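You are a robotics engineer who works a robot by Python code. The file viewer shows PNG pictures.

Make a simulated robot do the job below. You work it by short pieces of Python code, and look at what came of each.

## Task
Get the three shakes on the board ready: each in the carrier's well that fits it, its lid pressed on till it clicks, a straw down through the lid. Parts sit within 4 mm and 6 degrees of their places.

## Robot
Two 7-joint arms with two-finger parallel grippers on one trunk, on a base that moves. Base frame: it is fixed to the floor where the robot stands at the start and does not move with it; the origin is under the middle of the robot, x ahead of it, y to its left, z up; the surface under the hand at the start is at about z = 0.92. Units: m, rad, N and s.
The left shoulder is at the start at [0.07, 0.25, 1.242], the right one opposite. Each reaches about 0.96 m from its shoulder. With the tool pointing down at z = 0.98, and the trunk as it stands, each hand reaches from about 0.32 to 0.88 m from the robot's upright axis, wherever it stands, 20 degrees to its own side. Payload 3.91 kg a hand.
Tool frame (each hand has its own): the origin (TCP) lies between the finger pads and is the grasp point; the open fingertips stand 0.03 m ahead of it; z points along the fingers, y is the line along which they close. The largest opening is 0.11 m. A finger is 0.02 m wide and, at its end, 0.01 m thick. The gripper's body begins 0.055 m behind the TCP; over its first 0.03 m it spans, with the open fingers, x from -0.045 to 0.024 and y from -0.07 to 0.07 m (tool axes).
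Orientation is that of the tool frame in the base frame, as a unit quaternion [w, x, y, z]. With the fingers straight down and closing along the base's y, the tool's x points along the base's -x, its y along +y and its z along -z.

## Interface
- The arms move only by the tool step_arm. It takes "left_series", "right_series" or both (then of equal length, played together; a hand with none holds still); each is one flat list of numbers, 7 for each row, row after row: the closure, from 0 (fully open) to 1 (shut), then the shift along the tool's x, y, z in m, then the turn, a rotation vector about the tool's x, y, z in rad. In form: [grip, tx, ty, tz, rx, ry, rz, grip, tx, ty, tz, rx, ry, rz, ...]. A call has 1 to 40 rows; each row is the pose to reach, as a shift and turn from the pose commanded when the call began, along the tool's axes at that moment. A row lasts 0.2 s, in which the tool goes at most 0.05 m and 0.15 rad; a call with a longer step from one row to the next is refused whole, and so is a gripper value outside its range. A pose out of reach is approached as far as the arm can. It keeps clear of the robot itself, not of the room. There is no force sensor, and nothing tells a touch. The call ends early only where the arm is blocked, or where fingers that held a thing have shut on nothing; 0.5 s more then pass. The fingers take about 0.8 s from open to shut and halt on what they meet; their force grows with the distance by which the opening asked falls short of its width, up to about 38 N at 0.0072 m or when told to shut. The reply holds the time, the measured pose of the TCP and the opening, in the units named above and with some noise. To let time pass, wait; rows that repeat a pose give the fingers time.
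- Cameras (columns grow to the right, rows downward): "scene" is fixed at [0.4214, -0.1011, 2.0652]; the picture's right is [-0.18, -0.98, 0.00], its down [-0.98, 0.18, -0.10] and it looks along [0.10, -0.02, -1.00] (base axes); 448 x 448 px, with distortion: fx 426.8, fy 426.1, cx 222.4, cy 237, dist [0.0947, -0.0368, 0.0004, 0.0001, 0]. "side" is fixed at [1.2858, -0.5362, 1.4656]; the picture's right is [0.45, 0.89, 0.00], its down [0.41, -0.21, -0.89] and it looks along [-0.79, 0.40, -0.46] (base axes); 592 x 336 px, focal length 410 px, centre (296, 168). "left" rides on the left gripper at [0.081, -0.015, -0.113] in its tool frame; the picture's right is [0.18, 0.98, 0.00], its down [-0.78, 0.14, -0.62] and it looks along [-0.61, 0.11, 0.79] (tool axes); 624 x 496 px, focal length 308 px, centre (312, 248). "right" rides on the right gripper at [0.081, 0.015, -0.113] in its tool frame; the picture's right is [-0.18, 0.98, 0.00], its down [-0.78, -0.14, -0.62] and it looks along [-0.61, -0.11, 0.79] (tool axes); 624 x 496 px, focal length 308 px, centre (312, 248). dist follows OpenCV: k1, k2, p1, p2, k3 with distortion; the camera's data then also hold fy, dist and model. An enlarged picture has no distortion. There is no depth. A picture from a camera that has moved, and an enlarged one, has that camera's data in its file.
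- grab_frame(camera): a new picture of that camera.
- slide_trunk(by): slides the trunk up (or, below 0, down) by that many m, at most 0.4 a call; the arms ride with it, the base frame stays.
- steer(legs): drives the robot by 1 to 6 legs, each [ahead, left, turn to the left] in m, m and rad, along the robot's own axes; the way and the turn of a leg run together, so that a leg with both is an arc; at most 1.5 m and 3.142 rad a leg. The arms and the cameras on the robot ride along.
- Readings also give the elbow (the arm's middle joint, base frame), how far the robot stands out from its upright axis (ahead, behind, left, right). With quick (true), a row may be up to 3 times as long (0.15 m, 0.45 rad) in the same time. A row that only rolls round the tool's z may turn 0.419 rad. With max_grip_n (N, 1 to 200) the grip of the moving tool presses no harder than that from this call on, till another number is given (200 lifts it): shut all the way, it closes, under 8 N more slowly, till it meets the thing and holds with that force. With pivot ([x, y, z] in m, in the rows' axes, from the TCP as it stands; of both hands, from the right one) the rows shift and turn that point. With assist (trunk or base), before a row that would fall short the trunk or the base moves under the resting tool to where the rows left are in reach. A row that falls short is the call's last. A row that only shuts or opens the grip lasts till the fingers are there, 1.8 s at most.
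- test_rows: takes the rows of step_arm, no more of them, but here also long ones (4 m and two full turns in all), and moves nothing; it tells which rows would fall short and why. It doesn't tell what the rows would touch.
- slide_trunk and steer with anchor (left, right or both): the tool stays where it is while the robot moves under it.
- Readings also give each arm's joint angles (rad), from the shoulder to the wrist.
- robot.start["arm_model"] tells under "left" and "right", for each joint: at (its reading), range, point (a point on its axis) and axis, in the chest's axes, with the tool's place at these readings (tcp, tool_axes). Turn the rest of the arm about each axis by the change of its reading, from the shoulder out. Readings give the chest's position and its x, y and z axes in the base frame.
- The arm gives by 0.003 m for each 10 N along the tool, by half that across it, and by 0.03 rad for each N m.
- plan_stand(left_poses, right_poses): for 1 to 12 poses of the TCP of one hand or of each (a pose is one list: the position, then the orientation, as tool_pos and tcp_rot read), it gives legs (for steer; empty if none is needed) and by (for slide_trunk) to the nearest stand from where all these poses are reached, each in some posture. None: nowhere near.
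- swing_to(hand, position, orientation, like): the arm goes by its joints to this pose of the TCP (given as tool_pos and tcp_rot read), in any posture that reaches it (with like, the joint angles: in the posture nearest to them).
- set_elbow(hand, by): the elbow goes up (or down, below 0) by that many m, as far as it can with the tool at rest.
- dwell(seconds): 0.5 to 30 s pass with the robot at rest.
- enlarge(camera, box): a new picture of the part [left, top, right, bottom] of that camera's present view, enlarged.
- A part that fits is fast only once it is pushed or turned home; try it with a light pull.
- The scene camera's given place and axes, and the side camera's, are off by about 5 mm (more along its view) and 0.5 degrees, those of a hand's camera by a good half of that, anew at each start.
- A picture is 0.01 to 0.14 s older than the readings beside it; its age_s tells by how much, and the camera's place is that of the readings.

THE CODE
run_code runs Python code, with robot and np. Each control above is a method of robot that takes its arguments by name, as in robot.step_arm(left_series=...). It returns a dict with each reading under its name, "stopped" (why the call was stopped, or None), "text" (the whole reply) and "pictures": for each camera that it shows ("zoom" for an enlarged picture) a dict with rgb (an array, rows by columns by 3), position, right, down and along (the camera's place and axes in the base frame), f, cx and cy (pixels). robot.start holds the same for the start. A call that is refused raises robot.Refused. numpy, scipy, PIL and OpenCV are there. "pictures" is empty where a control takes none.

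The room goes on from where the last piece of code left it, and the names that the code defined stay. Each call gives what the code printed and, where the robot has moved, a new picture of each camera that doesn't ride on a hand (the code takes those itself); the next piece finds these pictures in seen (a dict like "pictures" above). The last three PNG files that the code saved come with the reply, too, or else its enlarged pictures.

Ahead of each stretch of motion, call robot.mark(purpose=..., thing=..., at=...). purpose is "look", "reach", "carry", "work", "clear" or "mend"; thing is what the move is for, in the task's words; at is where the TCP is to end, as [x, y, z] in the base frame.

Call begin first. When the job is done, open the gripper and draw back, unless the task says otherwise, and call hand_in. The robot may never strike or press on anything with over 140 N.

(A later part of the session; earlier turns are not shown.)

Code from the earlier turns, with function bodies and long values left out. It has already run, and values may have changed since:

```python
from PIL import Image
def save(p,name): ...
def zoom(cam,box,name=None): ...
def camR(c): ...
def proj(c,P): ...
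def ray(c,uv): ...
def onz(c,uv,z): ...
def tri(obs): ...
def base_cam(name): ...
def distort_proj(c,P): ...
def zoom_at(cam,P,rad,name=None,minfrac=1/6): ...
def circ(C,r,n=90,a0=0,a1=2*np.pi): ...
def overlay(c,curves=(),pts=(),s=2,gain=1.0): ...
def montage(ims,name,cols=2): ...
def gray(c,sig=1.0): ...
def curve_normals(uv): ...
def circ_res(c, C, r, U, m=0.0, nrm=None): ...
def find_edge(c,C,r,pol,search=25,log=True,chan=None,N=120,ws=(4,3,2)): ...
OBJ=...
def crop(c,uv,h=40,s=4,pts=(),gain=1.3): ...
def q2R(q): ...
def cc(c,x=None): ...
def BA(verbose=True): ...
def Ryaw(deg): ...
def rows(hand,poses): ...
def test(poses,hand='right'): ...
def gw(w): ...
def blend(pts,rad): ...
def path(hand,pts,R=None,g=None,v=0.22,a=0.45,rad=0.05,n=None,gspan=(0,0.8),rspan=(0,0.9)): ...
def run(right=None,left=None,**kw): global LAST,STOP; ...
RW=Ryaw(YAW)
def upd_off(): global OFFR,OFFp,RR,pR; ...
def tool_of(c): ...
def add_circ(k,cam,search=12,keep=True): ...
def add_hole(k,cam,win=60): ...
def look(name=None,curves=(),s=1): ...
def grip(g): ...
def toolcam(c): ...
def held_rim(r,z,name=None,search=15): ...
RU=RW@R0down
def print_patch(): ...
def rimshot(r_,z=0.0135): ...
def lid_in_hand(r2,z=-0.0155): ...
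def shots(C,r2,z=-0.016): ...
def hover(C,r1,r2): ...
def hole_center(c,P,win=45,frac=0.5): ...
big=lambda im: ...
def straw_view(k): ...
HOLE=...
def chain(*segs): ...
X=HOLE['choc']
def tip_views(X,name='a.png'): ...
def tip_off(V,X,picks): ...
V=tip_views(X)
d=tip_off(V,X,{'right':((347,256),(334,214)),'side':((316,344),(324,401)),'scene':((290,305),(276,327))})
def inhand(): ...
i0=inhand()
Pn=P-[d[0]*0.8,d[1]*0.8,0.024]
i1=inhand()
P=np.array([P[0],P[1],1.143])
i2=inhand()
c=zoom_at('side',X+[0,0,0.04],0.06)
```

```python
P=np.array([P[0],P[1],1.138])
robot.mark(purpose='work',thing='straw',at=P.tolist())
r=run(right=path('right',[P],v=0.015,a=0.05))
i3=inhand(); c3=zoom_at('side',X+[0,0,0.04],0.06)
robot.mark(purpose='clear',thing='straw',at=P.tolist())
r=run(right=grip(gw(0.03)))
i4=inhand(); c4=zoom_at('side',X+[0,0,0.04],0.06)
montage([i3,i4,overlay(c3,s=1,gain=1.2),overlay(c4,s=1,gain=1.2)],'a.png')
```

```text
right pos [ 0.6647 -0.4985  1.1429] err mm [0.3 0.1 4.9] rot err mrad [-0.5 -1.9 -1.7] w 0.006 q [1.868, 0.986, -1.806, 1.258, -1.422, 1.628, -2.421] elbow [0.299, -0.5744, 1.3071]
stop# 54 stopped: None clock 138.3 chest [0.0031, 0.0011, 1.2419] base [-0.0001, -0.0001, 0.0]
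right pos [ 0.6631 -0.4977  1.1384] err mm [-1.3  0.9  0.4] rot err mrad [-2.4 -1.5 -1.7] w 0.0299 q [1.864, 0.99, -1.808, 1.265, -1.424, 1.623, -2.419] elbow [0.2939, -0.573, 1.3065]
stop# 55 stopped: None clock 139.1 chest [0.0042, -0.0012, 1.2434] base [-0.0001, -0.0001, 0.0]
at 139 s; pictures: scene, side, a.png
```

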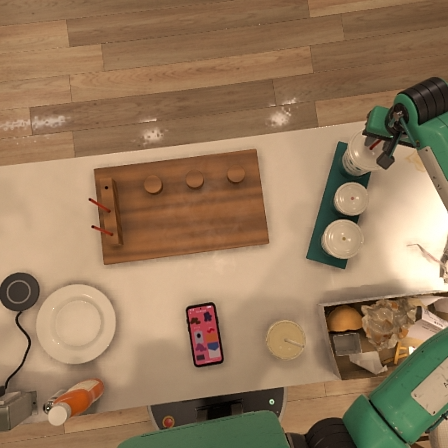

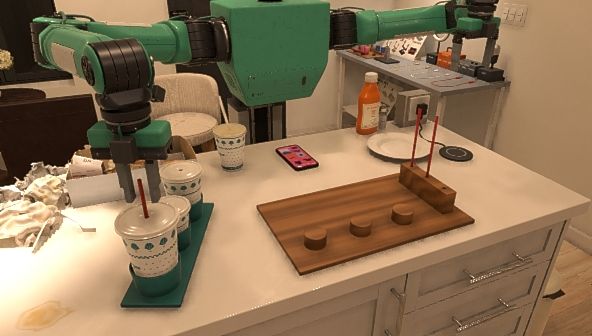

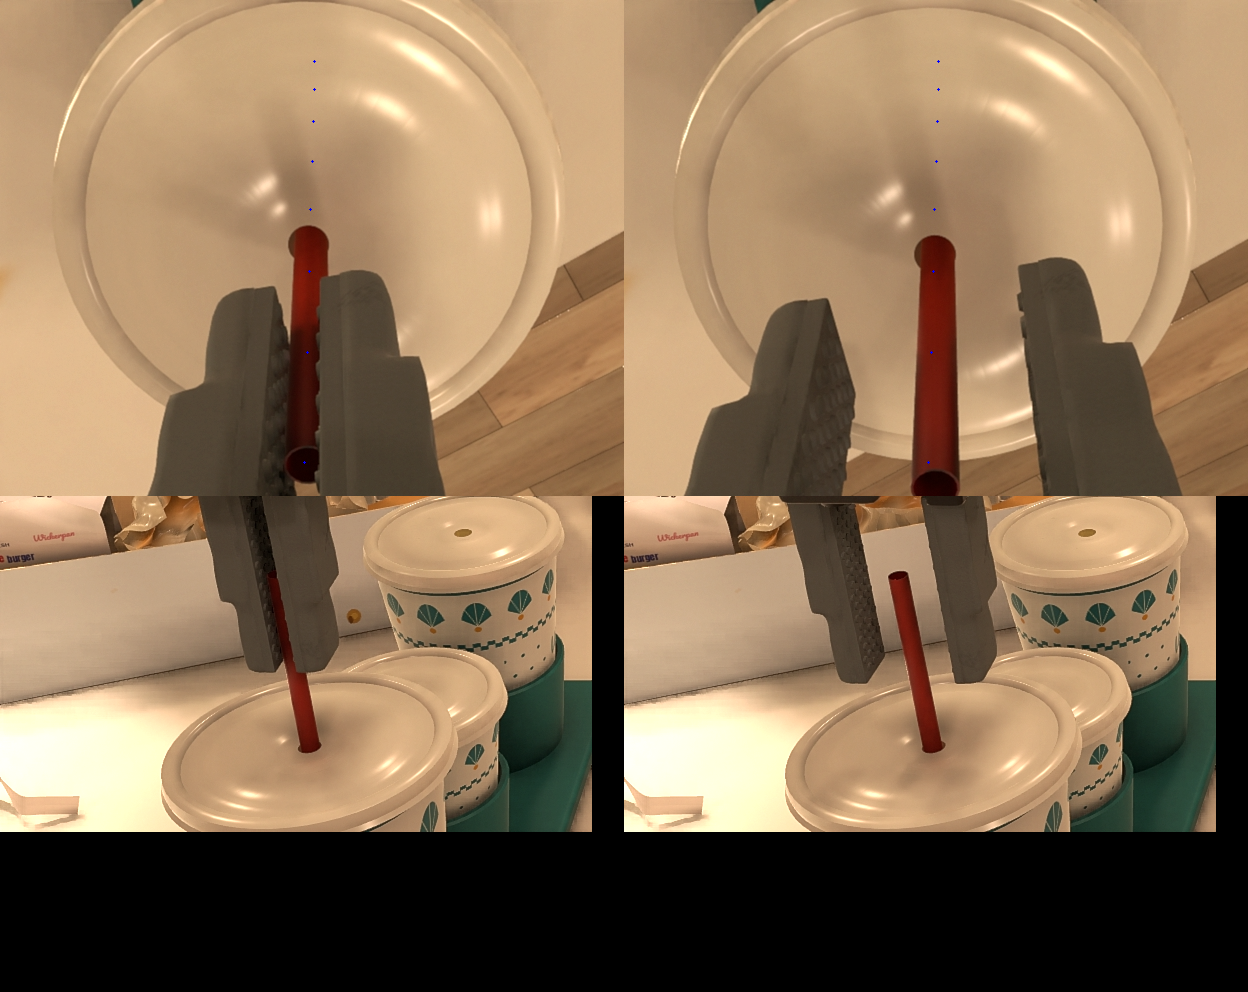

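```python
o=OBJ['s2']; Pn=np.array([o[0]-0.0008,o[1]+0.0002,1.135])
robot.mark(purpose='reach',thing='straw',at=Pn.tolist())
ps=path('right',[[P[0],P[1],1.225],[Pn[0],Pn[1],1.22],Pn],v=0.23,a=0.25,rad=[0.04,0.04])
t=robot.test_rows(right_series=rows('right',ps))['text']; print(len(ps),t); assert t.startswith('every')
r=run(right=ps); P=Pn
ims,ct=straw_view('s2')
montage(ims,'a.png')
```

```text
22 every row is in reach
right pos [0.6473 0.1486 1.1365] err mm [0.3 0.1 1.5] rot err mrad [ 1.  -4.4  0.2] w 0.0299 q [1.812, -0.145, -1.738, 0.967, -1.265, 1.538, -1.59] elbow [0.4521, -0.1733, 1.3311]
stop# 56 stopped: None clock 144.4 chest [0.004, 0.0025, 1.2425] base [-0.0001, -0.0001, 0.0]
off [ 0.0818  0.0136 -0.1128] mean [ 0.0811  0.0144 -0.1141] tool [0.6463 0.1482 1.1352] err [-0.7 -0.4  0.2] [ 3.1 -2.2 -1.2]
at 144 s; pictures: scene, side, a.png
```

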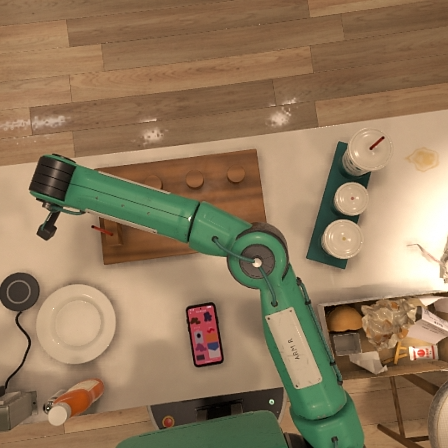

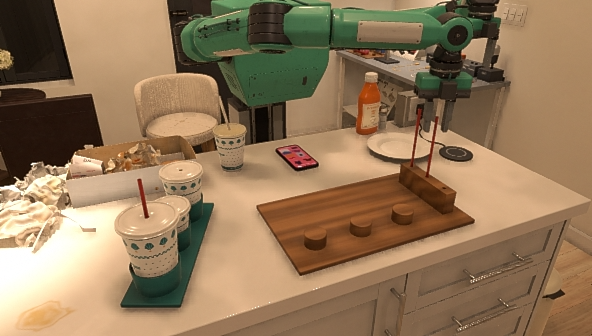

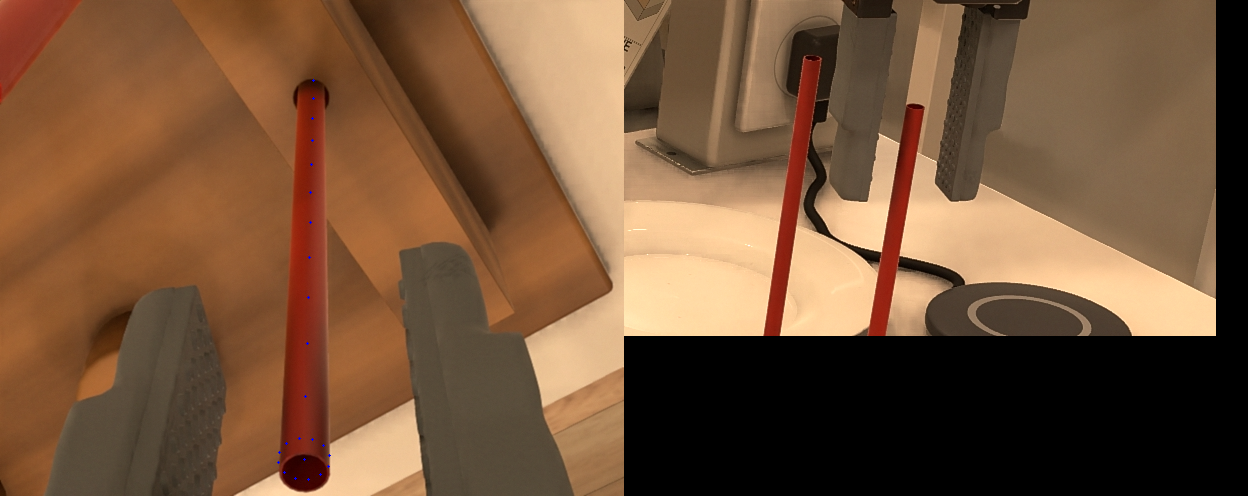

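```python
P=P+RU@np.array([0.001,0,0])
r=run(right=[(gw(0.014),P,RW),(1.0,P,RW)],max_grip_n=12)
assert 0.005<r['right_gripper_width']<0.0068
i0=inhand()
X=HOLE['pink']; Pn=np.array([X[0]-0.001,X[1]+0.002,1.2465])
robot.mark(purpose='carry',thing='straw',at=Pn.tolist())
ps=path('right',[[P[0],P[1],1.225],[0.585,-0.3,1.26],[Pn[0],Pn[1],1.26],Pn],v=0.2,a=0.11,rad=[0.028,0.1,0.012])
t=robot.test_rows(right_series=rows('right',ps))['text']; print(len(ps),t); assert t.startswith('every')
r=run(right=ps); P=Pn
V=tip_views(X)
i1=inhand(); montage([i0,i1],'b.png')
```

```text
right pos [0.647  0.1485 1.1355] err mm [-0.9  0.4  0.5] rot err mrad [0.  0.  0.2] w 0.0058 q [1.81, -0.147, -1.737, 0.958, -1.262, 1.543, -1.597] elbow [0.4522, -0.1728, 1.333]
stop# 57 stopped: None clock 146.2 chest [0.0039, 0.0027, 1.2425] base [-0.0001, -0.0001, 0.0]
27 every row is in reach
right pos [ 0.5635 -0.4476  1.2442] err mm [ 0.4  1.5 -2.3] rot err mrad [ 1.5 -2.4  0.2] w 0.006 q [2.066, 1.124, -1.726, 1.613, -1.344, 1.85, -2.175] elbow [0.2389, -0.6018, 1.3295]
stop# 58 stopped: None clock 152.6 chest [0.0037, -0.0007, 1.2422] base [-0.0001, -0.0001, 0.0]
off [ 0.0807  0.014  -0.1158] mean [ 0.0811  0.0144 -0.1141] tool [ 0.5637 -0.4482  1.2459] err [ 0.6  0.9 -0.6] [ 1.5 -0.1  0.9]
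at 153 s; pictures: scene, side, a.png, b.png
```

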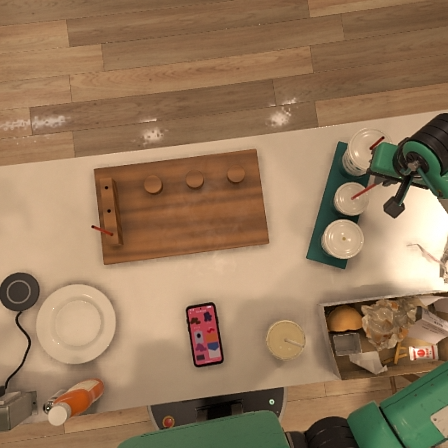

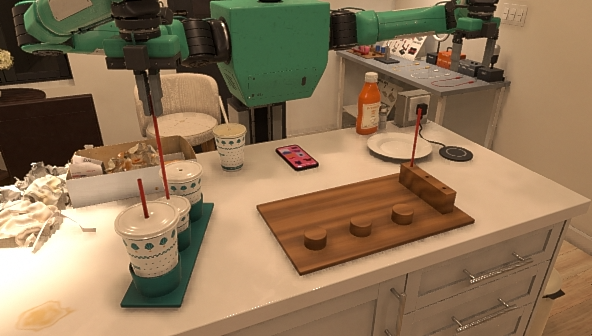

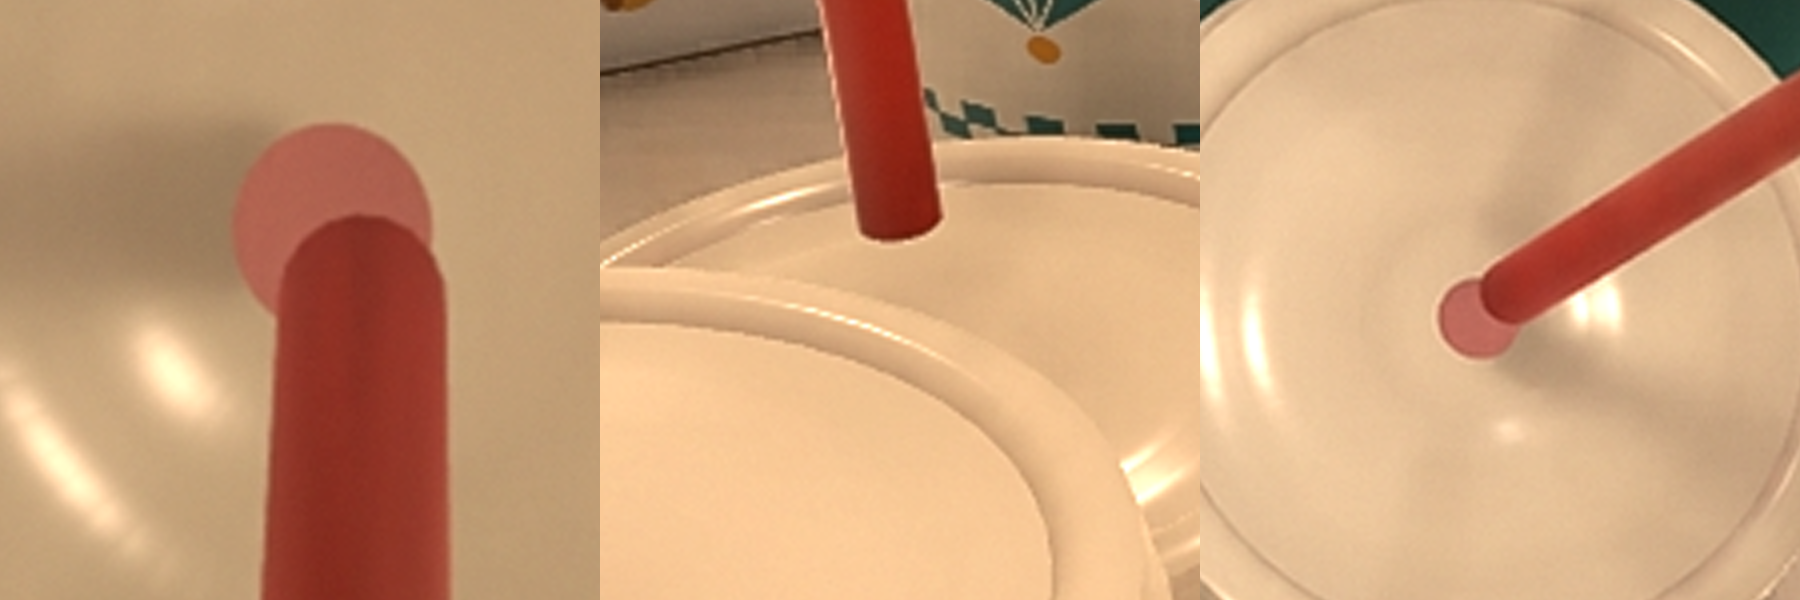

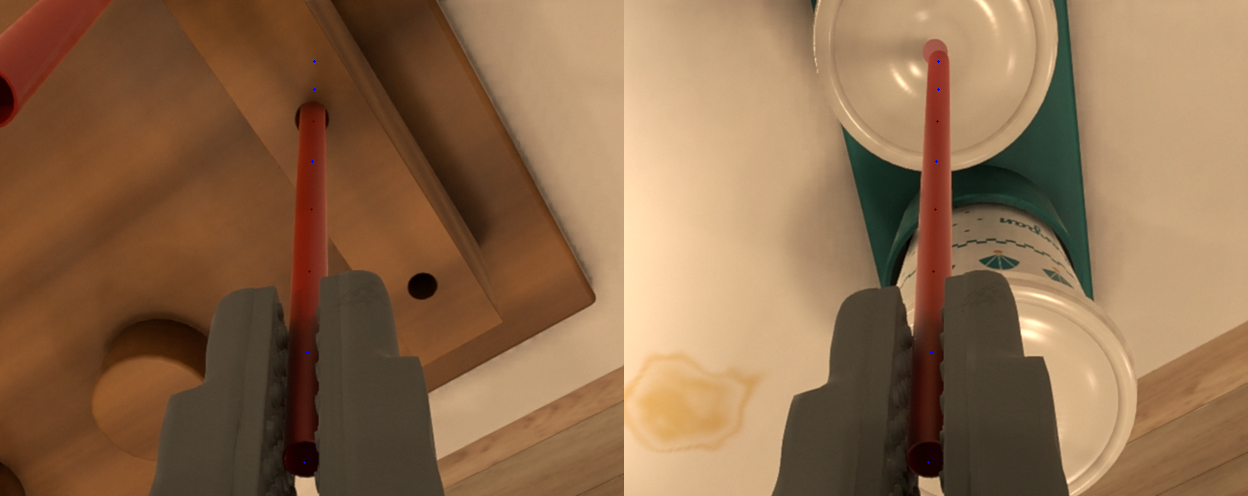

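```python
d=tip_off(V,X,{'right':((362,295),(332,226)),'side':((300,221),None),'scene':((313,292),(278,318))})
assert np.hypot(*d[:2])<0.003 and 0.01<d[2]<0.022
robot.mark(purpose='work',thing='straw',at=[float(P[0]-d[0]),float(P[1]-d[1]),1.143])
P=P-d+[0,0,0.004]
r=run(right=path('right',[P],v=0.025,a=0.06))
V=tip_views(X)
```

```text
tip-hole mm [-0.17  1.35 15.61] res [0.49 0.38 0.11] tip-tool [   0.4   -2.2 -203.1]
right pos [ 0.563  -0.4499  1.2358] err mm [-0.3  0.5  0.9] rot err mrad [ 1.5 -2.4  0.2] w 0.006 q [2.051, 1.134, -1.728, 1.621, -1.354, 1.834, -2.18] elbow [0.2372, -0.6046, 1.3235]
stop# 59 stopped: None clock 153.9 chest [0.0036, -0.0008, 1.2422] base [-0.0001, -0.0001, 0.0]
off [ 0.0798  0.0132 -0.1128] mean [ 0.0811  0.0144 -0.1141] tool [ 0.5636 -0.4516  1.2345] err [ 0.3 -1.1 -0.4] [ 1.   0.2 -0.5]
at 154 s; pictures: scene, side, a.png
```

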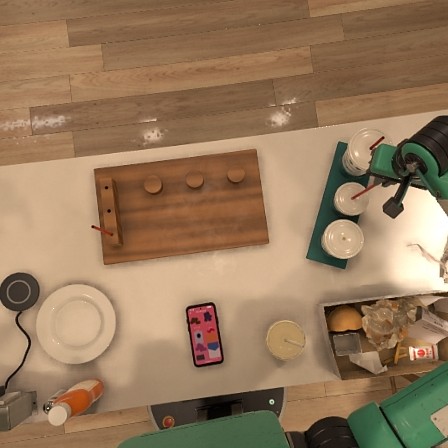

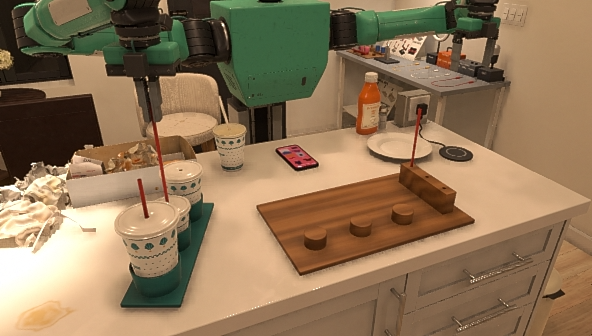

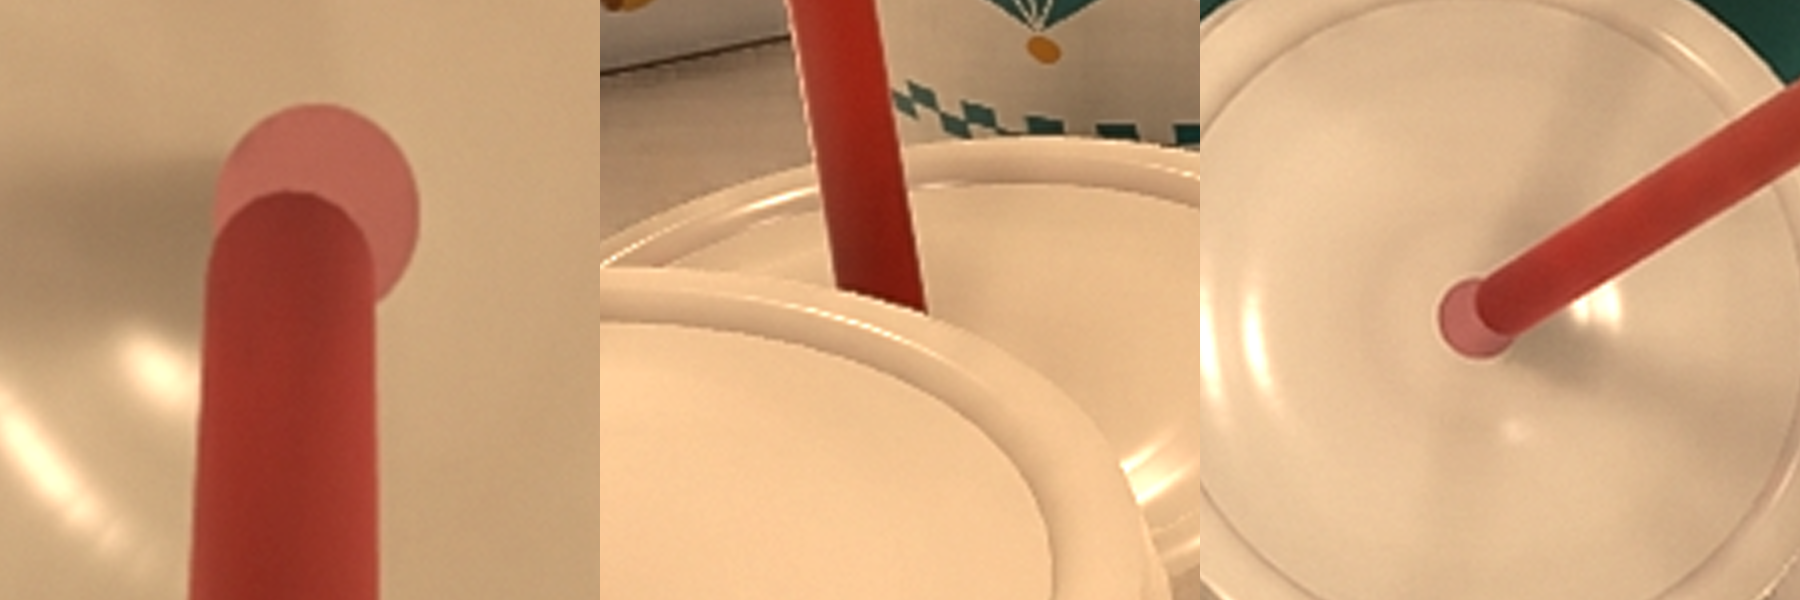

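```python
d=tip_off(V,X,{'right':((291,273),(317,207)),'scene':((307,304),(278,318))})
assert np.hypot(*d[:2])<0.002
Pn=P-[d[0]*0.75,d[1]*0.75,0.022]
r=run(right=path('right',[[Pn[0],Pn[1],P[2]-0.002],Pn],v=0.02,a=0.03,rad=0.001)); P=Pn
i2=inhand(); montage([i1,i2],'a.png')
```

```text
tip-hole mm [ 0.28 -1.52  5.12] res [0.09 0.09] tip-tool [   1.4   -2.7 -205.2]
right pos [ 0.5625 -0.4493  1.2132] err mm [-0.6  0.   0.3] rot err mrad [ 1.5 -2.4  0.2] w 0.006 q [2.016, 1.15, -1.733, 1.649, -1.37, 1.796, -2.171] elbow [0.2337, -0.6087, 1.3161]
stop# 60 stopped: None clock 155.8 chest [0.0036, -0.0008, 1.2423] base [-0.0001, -0.0001, 0.0]
at 156 s; pictures: scene, side, a.png
```

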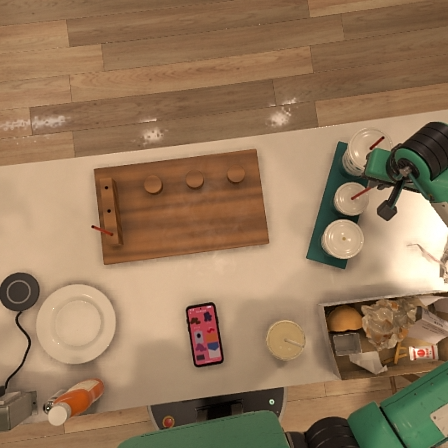

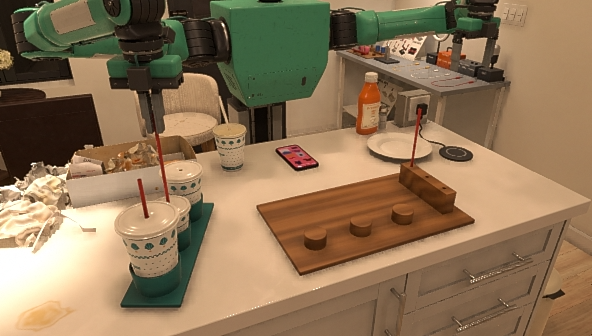

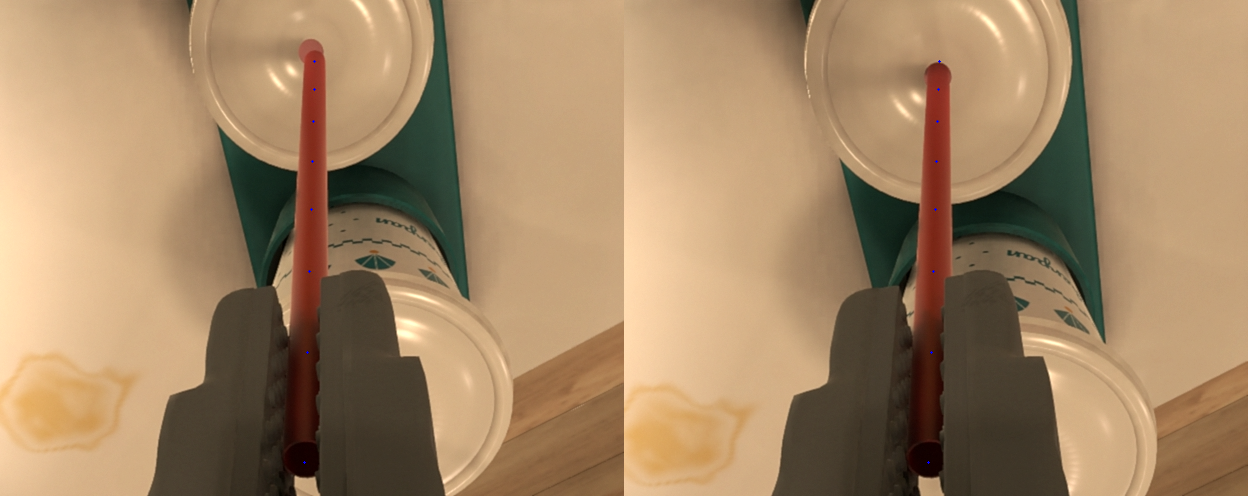

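```python
P=np.array([P[0],P[1],1.1405])
robot.mark(purpose='work',thing='straw',at=P.tolist())
r=run(right=path('right',[P],v=0.07,a=0.08))
i3=inhand(); c3=zoom_at('side',X+[0,0,0.07],0.08)
robot.mark(purpose='clear',thing='straw',at=P.tolist())
r=run(right=grip(gw(0.03)))
i4=inhand(); c4=zoom_at('side',X+[0,0,0.07],0.08)
montage([i3,i4,overlay(c3,s=1,gain=1.2),overlay(c4,s=1,gain=1.2)],'a.png')
```

```text
right pos [ 0.5618 -0.4482  1.1415] err mm [-1.3  1.1  1. ] rot err mrad [-2.4 -1.5 -1.7] w 0.006 q [1.932, 1.183, -1.796, 1.71, -1.426, 1.658, -2.161] elbow [0.2273, -0.6099, 1.2972]
stop# 61 stopped: None clock 158.2 chest [0.003, 0.0008, 1.2411] base [-0.0001, -0.0001, 0.0]
right pos [ 0.5643 -0.4471  1.1386] err mm [ 1.2  2.2 -1.9] rot err mrad [ 0.   0.  -1.7] w 0.0299 q [1.93, 1.183, -1.798, 1.712, -1.426, 1.656, -2.161] elbow [0.2273, -0.6099, 1.2972]
stop# 62 stopped: None clock 158.8 chest [0.0057, 0.0013, 1.2412] base [-0.0001, -0.0001, 0.0]
at 159 s; pictures: scene, side, a.png
```

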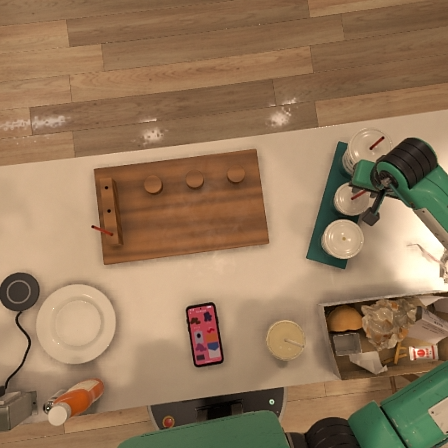

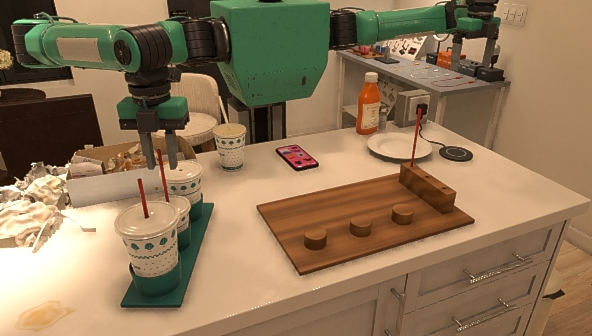

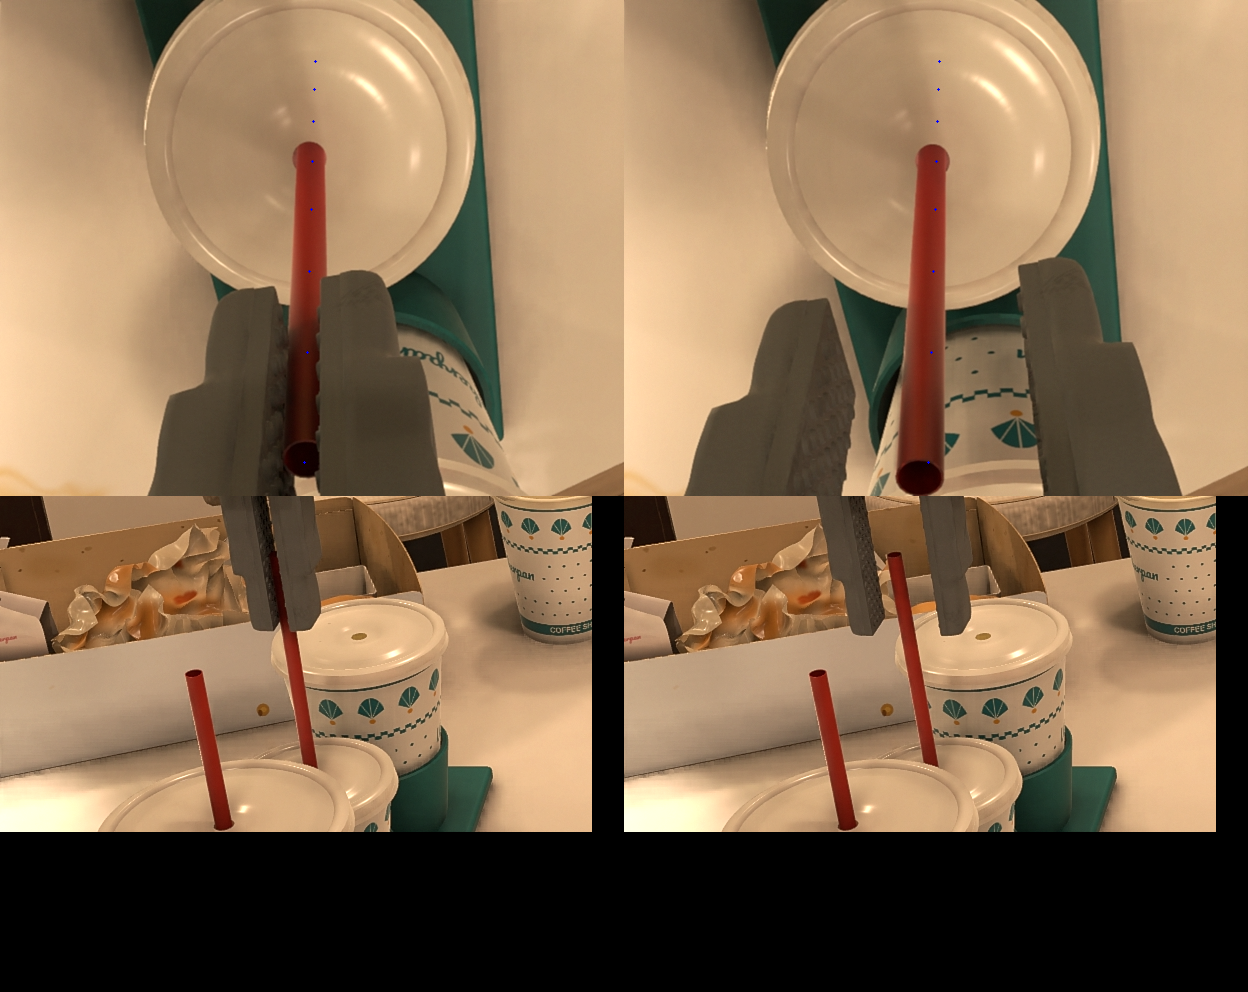

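```python
o=OBJ['s3']; Pn=np.array([o[0],o[1]-0.0002,1.135])
robot.mark(purpose='reach',thing='straw',at=Pn.tolist())
ps=path('right',[[P[0],P[1],1.225],[Pn[0],Pn[1],1.22],Pn],v=0.23,a=0.25,rad=[0.04,0.04])
t=robot.test_rows(right_series=rows('right',ps))['text']; print(len(ps),t); assert t.startswith('every')
r=run(right=ps); P=Pn
ims,ct=straw_view('s3')
montage(ims,'a.png')
```

```text
21 every row is in reach
right pos [0.5881 0.1501 1.1349] err mm [ 0.6 -1.1 -0.1] rot err mrad [ 0.   0.  -1.7] w 0.0299 q [1.841, -0.079, -1.723, 1.215, -1.262, 1.503, -1.415] elbow [0.4569, -0.1985, 1.3446]
stop# 63 stopped: None clock 164.3 chest [0.0063, 0.0033, 1.241] base [-0.0001, -0.0001, 0.0]
off [ 0.0799  0.0145 -0.1147] mean [ 0.081   0.0144 -0.1141] tool [0.5892 0.1497 1.1355] err [ 1.7 -1.5  0.5] [ 2.4 -0.9 -2.3]
at 164 s; pictures: scene, side, a.png
```

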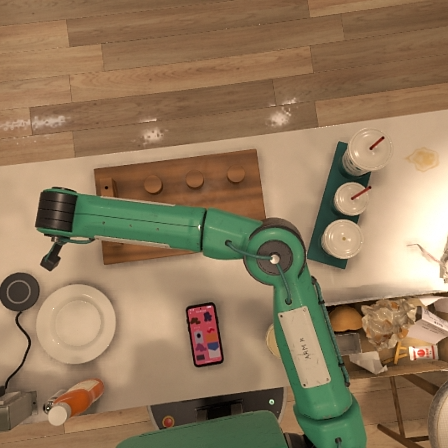

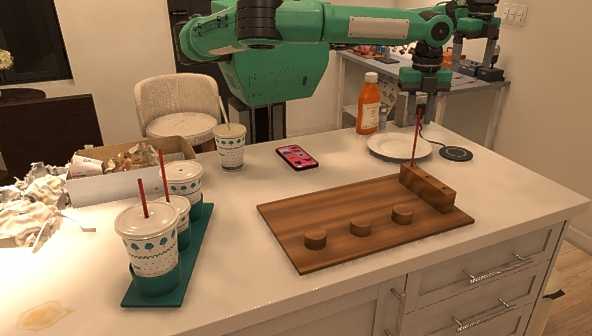

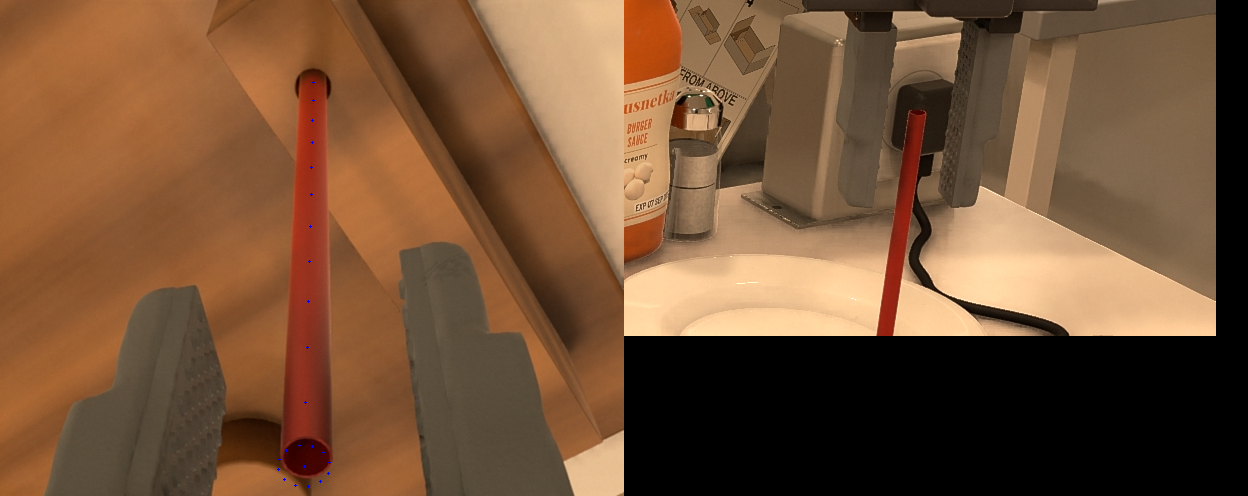

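```python
P=P+RU@np.array([-0.0005,0,0])
r=run(right=[(gw(0.014),P,RW),(1.0,P,RW)],max_grip_n=12)
assert 0.005<r['right_gripper_width']<0.0068
i0=inhand()
X=HOLE['yel']; Pn=np.array([X[0]-0.0005,X[1]+0.0015,1.263])
robot.mark(purpose='carry',thing='straw',at=Pn.tolist())
ps=path('right',[[P[0],P[1],1.225],[0.5,-0.25,1.282],[Pn[0],Pn[1],1.282],Pn],v=0.2,a=0.11,rad=[0.028,0.1,0.015])
t=robot.test_rows(right_series=rows('right',ps))['text']; print(len(ps),t); assert t.startswith('every')
r=run(right=ps); P=Pn
V=tip_views(X)
i1=inhand(); montage([i0,i1],'b.png')
```

```text
right pos [0.5882 0.1508 1.1353] err mm [ 1.1 -0.6  0.3] rot err mrad [ 0.   0.  -1.7] w 0.0059 q [1.841, -0.08, -1.721, 1.215, -1.262, 1.504, -1.414] elbow [0.454, -0.1999, 1.3452]
stop# 64 stopped: None clock 166.9 chest [0.0062, 0.0033, 1.241] base [-0.0001, -0.0001, 0.0]
26 every row is in reach
right pos [ 0.4687 -0.4019  1.2604] err mm [-0.4 -0.1 -2.6] rot err mrad [ 0.   0.  -1.7] w 0.0059 q [2.112, 1.241, -1.628, 1.93, -1.236, 1.923, -1.932] elbow [0.2028, -0.6242, 1.3183]
stop# 65 stopped: None clock 173.2 chest [0.0044, 0.001, 1.2406] base [-0.0001, -0.0001, 0.0]
off [ 0.0822  0.0143 -0.1148] mean [ 0.0811  0.0144 -0.1141] tool [ 0.4676 -0.4014  1.2611] err [-1.5  0.4 -1.9] [ 2.9  0.3 -1.8]
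at 173 s; pictures: scene, side, a.png, b.png
```

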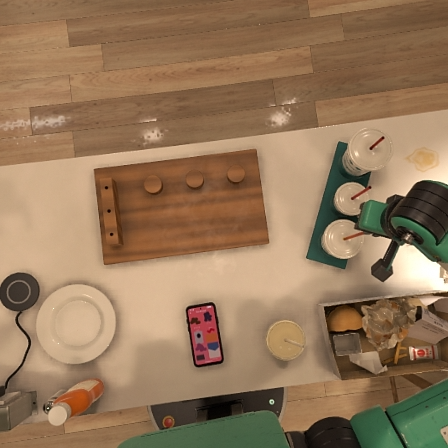

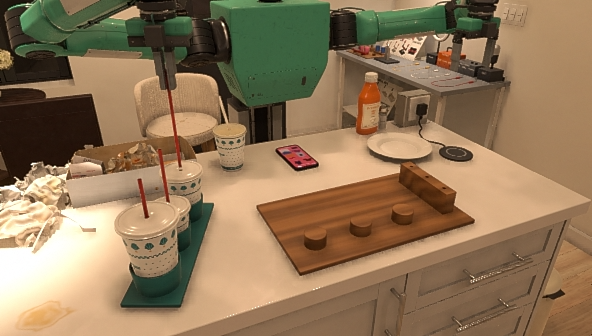

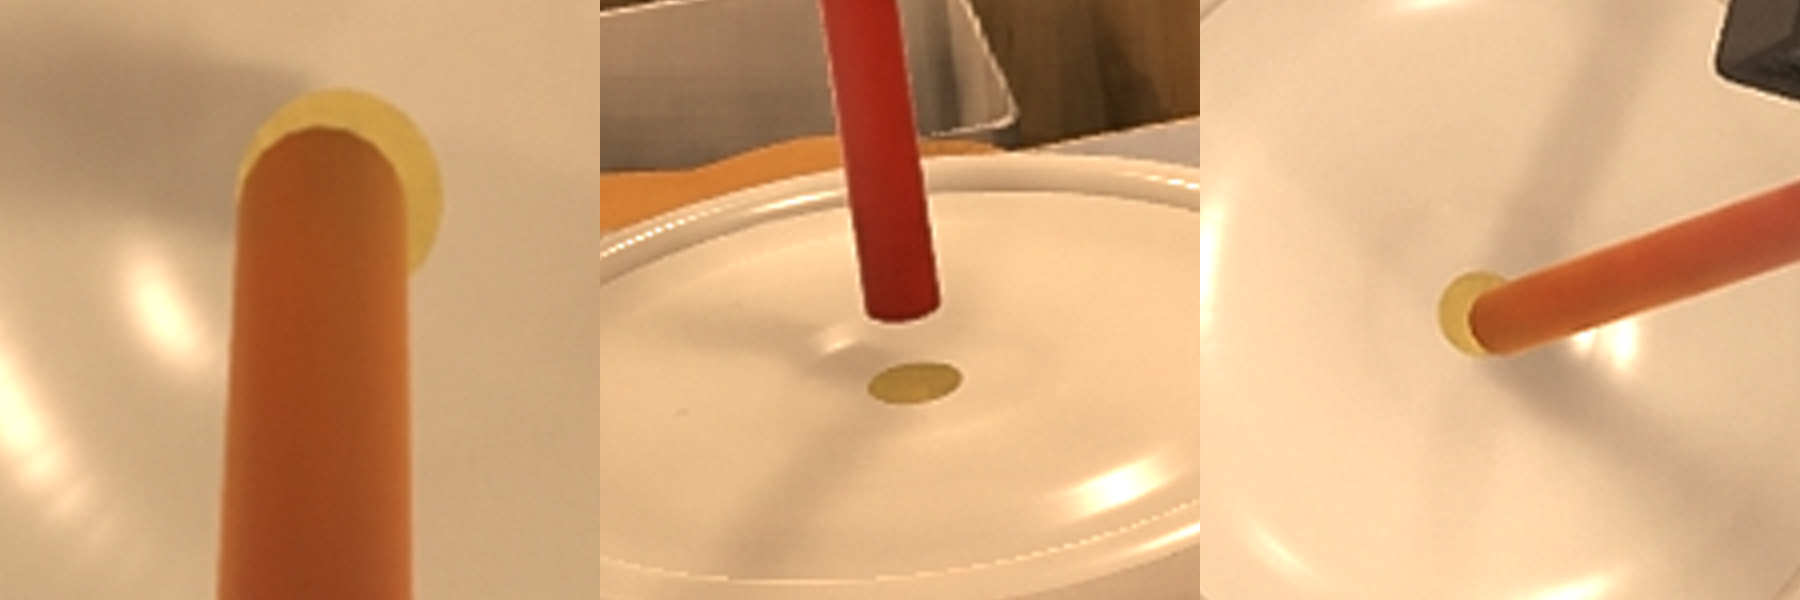

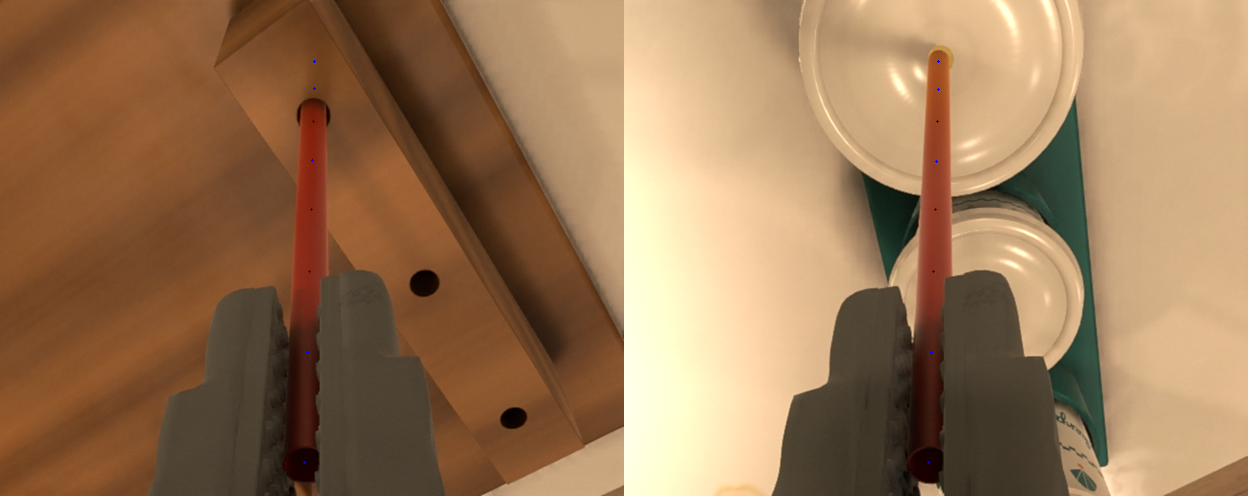

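```python
d=tip_off(V,X,{'right':((322,209),(340,193)),'side':((302,305),(315,383)),'scene':((302,320),(280,314))})
assert np.hypot(*d[:2])<0.002 and d[2]>0.003
robot.mark(purpose='work',thing='straw',at=[float(P[0]-d[0]),float(P[1]-d[1]),1.142])
Pn=P-[d[0]*0.85,d[1]*0.85,d[2]+0.012]
r=run(right=path('right',[[Pn[0],Pn[1],P[2]-0.003],Pn],v=0.02,a=0.03,rad=0.001)); P=Pn
i2=inhand(); montage([i1,i2],'a.png')
```

```text
tip-hole mm [-1.36  0.16  7.34] res [0.07 0.11 0.08] tip-tool [  -0.5   -1.2 -203.1]
right pos [ 0.4712 -0.4014  1.2414] err mm [ 0.9  0.5 -2.3] rot err mrad [ 0.   0.  -1.7] w 0.0059 q [2.079, 1.255, -1.637, 1.95, -1.26, 1.892, -1.936] elbow [0.1947, -0.619, 1.31]
stop# 66 stopped: None clock 175.1 chest [0.0044, 0.0009, 1.2406] base [-0.0001, -0.0001, 0.0]
at 175 s; pictures: scene, side, a.png
```

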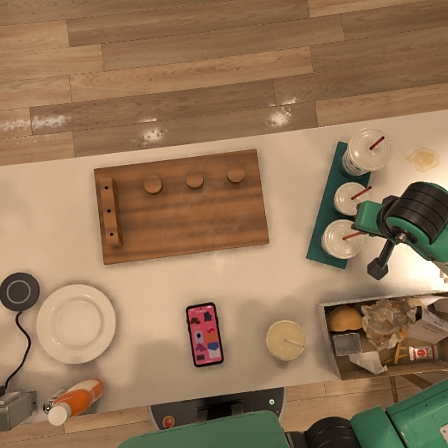

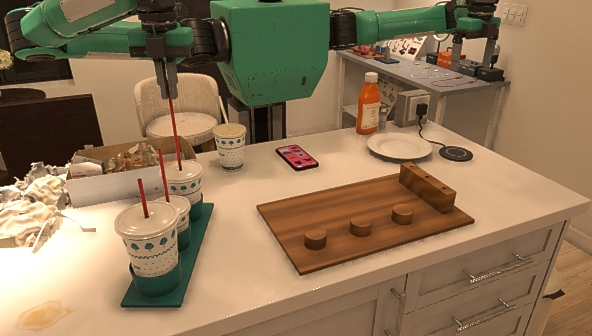

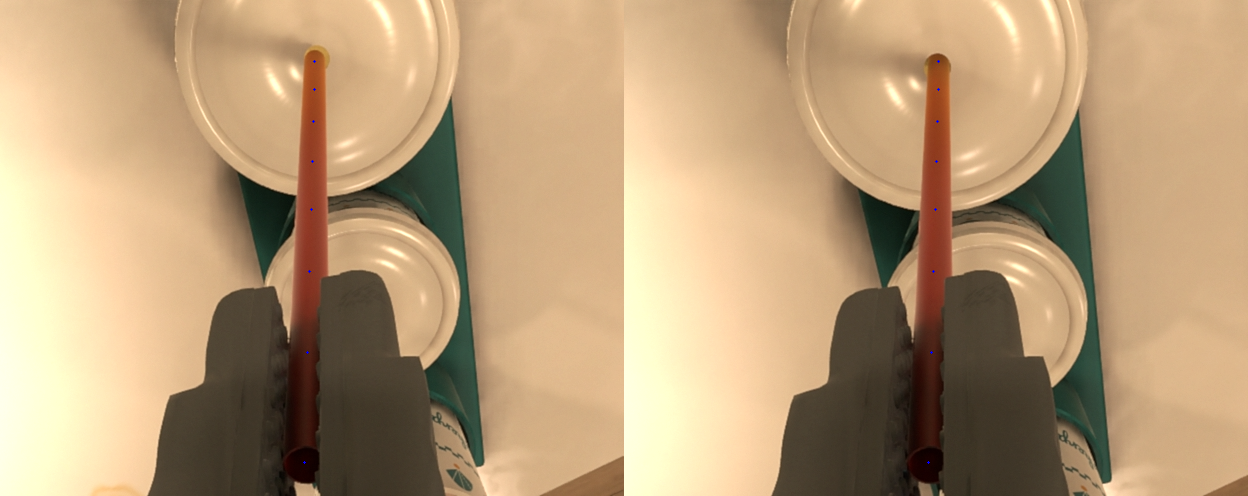

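```python
P=np.array([P[0]-0.0005,P[1],1.1415])
robot.mark(purpose='work',thing='straw',at=P.tolist())
r=run(right=path('right',[P],v=0.07,a=0.08))
i3=inhand(); c3=zoom_at('side',X+[0,0,0.05],0.08)
robot.mark(purpose='clear',thing='straw',at=P.tolist())
r=run(right=grip(gw(0.04)))
i4=inhand(); c4=zoom_at('side',X+[0,0,0.05],0.08)
montage([i3,i4,overlay(c3,s=1,gain=1.2),overlay(c4,s=1,gain=1.2)],'a.png')
```

```text
right pos [ 0.4695 -0.4013  1.1407] err mm [-0.3  0.6 -0.8] rot err mrad [-0.5 -1.9 -1.7] w 0.0059 q [1.943, 1.323, -1.738, 2.054, -1.403, 1.696, -1.944] elbow [0.1814, -0.6351, 1.2823]
stop# 67 stopped: None clock 177.8 chest [0.0031, 0.0012, 1.241] base [-0.0001, -0.0001, 0.0]
right pos [ 0.469  -0.402   1.1385] err mm [-0.8 -0.1 -3. ] rot err mrad [-0.5 -1.9 -1.7] w 0.0399 q [1.941, 1.325, -1.738, 2.056, -1.405, 1.695, -1.944] elbow [0.1811, -0.6316, 1.2808]
stop# 68 stopped: None clock 178.9 chest [0.0032, -0.0002, 1.2425] base [-0.0001, -0.0001, 0.0]
at 179 s; pictures: scene, side, a.png
```

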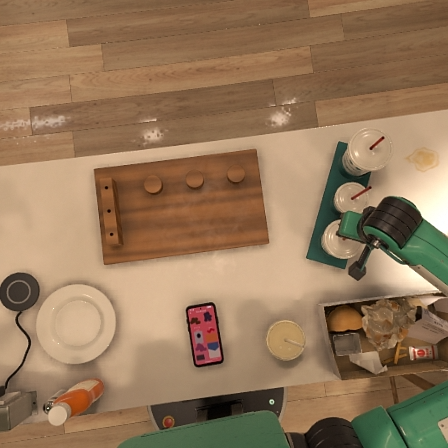

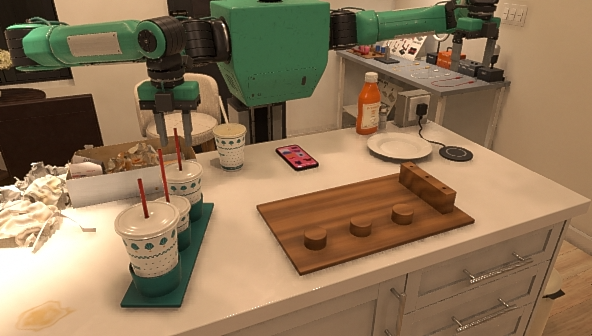

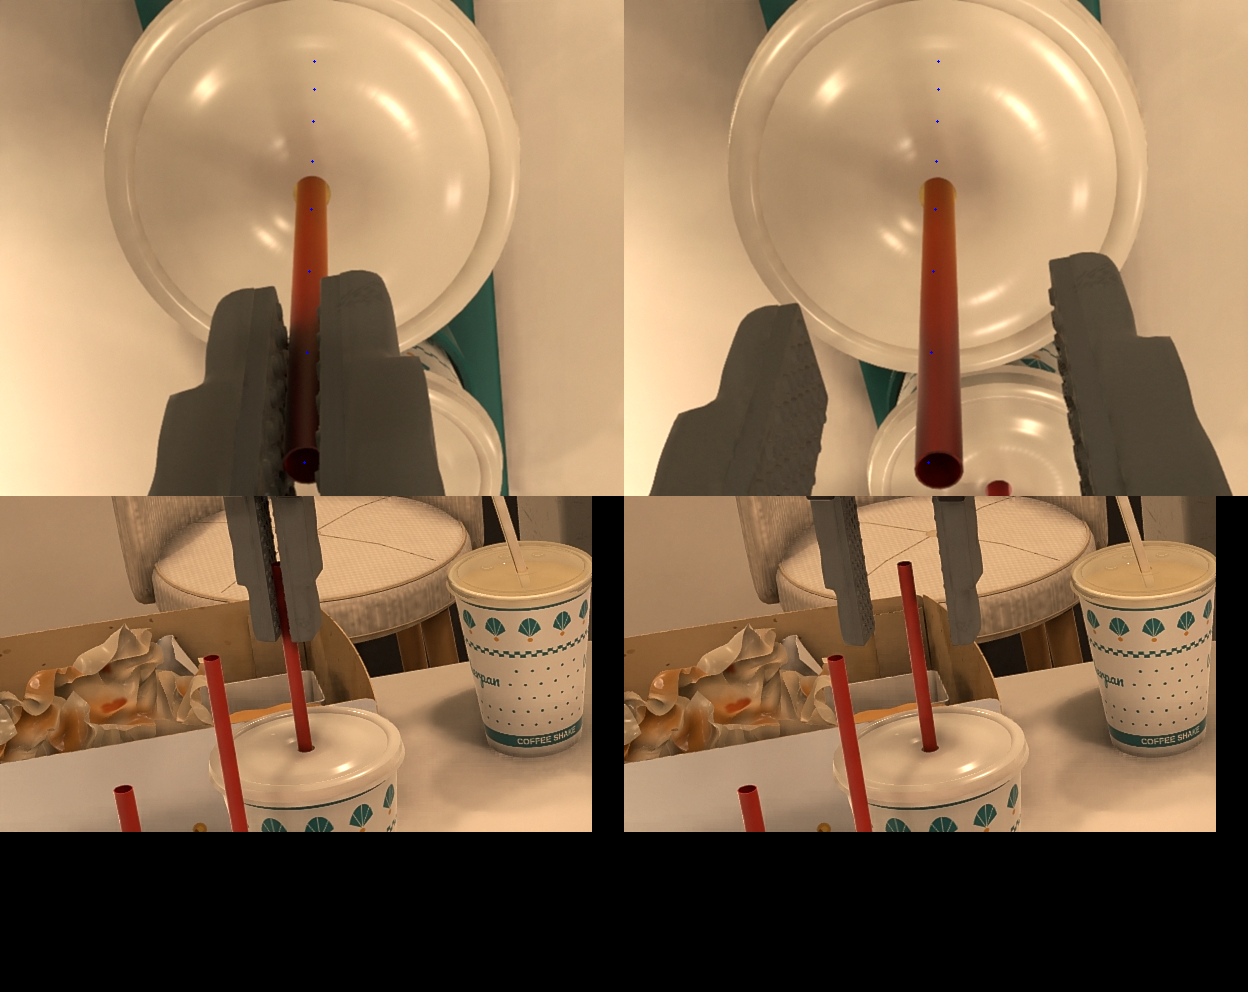

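```python
Pn=np.array([0.39,-0.29,1.235])
robot.mark(purpose='clear',thing='straw',at=Pn.tolist())
ps=path('right',[[P[0],P[1],1.235],Pn],g=0.0,gspan=(0,0.6),v=0.18,a=0.25,rad=0.04)
t=robot.test_rows(right_series=rows('right',ps))['text']; print(len(ps),t); assert t.startswith('every')
r=run(right=ps); P=Pn
ims=[];TV={}
for k,X in HOLE.items():
    for cam in ('scene','side'):
        T=np.array([X[0],X[1],1.148]); c=cc(zoom_at(cam,T,0.01)); uv=proj(c,T)[0]; TV[k,cam]=(c,uv)
        ims.append(crop(c,uv,pts=[uv]))
montage(ims[0::2]+ims[1::2],'a.png',3)
c=cc(zoom_at('side',[0.57,-0.45,1.03],0.15)); 
Image.fromarray(overlay(c,curves=[circ(OBJ[k][:3],OBJ[k][3]+0.003,30) for k in ('wL','wS','wM')]+[list(HOLE.values())],s=2,gain=1.2)).save('b.png')
c=cc(zoom_at('scene',[0.57,-0.45,1.02],0.18))
Image.fromarray(overlay(c,curves=[[[*OBJ[w_][:2],HOLE[k][2]] for k,w_ in (('choc','wL'),('pink','wS'),('yel','wM'))]],s=2,gain=1.2)).save('c.png')
for k,w_ in (('choc','wL'),('pink','wS'),('yel','wM')): print(k,'hole - well centre mm',np.round((HOLE[k][:2]-OBJ[w_][:2])*1000,1))
```

```text
10 every row is in reach
right pos [ 0.3896 -0.2882  1.2341] err mm [-0.4  1.8 -0.9] rot err mrad [-0.5 -1.9 -1.7] w 0.1099 q [2.114, 1.162, -1.588, 2.257, -1.094, 1.794, -1.529] elbow [0.2231, -0.6111, 1.3326]
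stop# 69 stopped: None clock 181.2 chest [0.0031, 0.0002, 1.2426] base [-0.0001, -0.0001, 0.0]
choc hole - well centre mm [1.3 0.9]
pink hole - well centre mm [0.2 0.2]
yel hole - well centre mm [0.9 0.4]
at 181 s; pictures: scene, side, a.png, b.png, c.png
```

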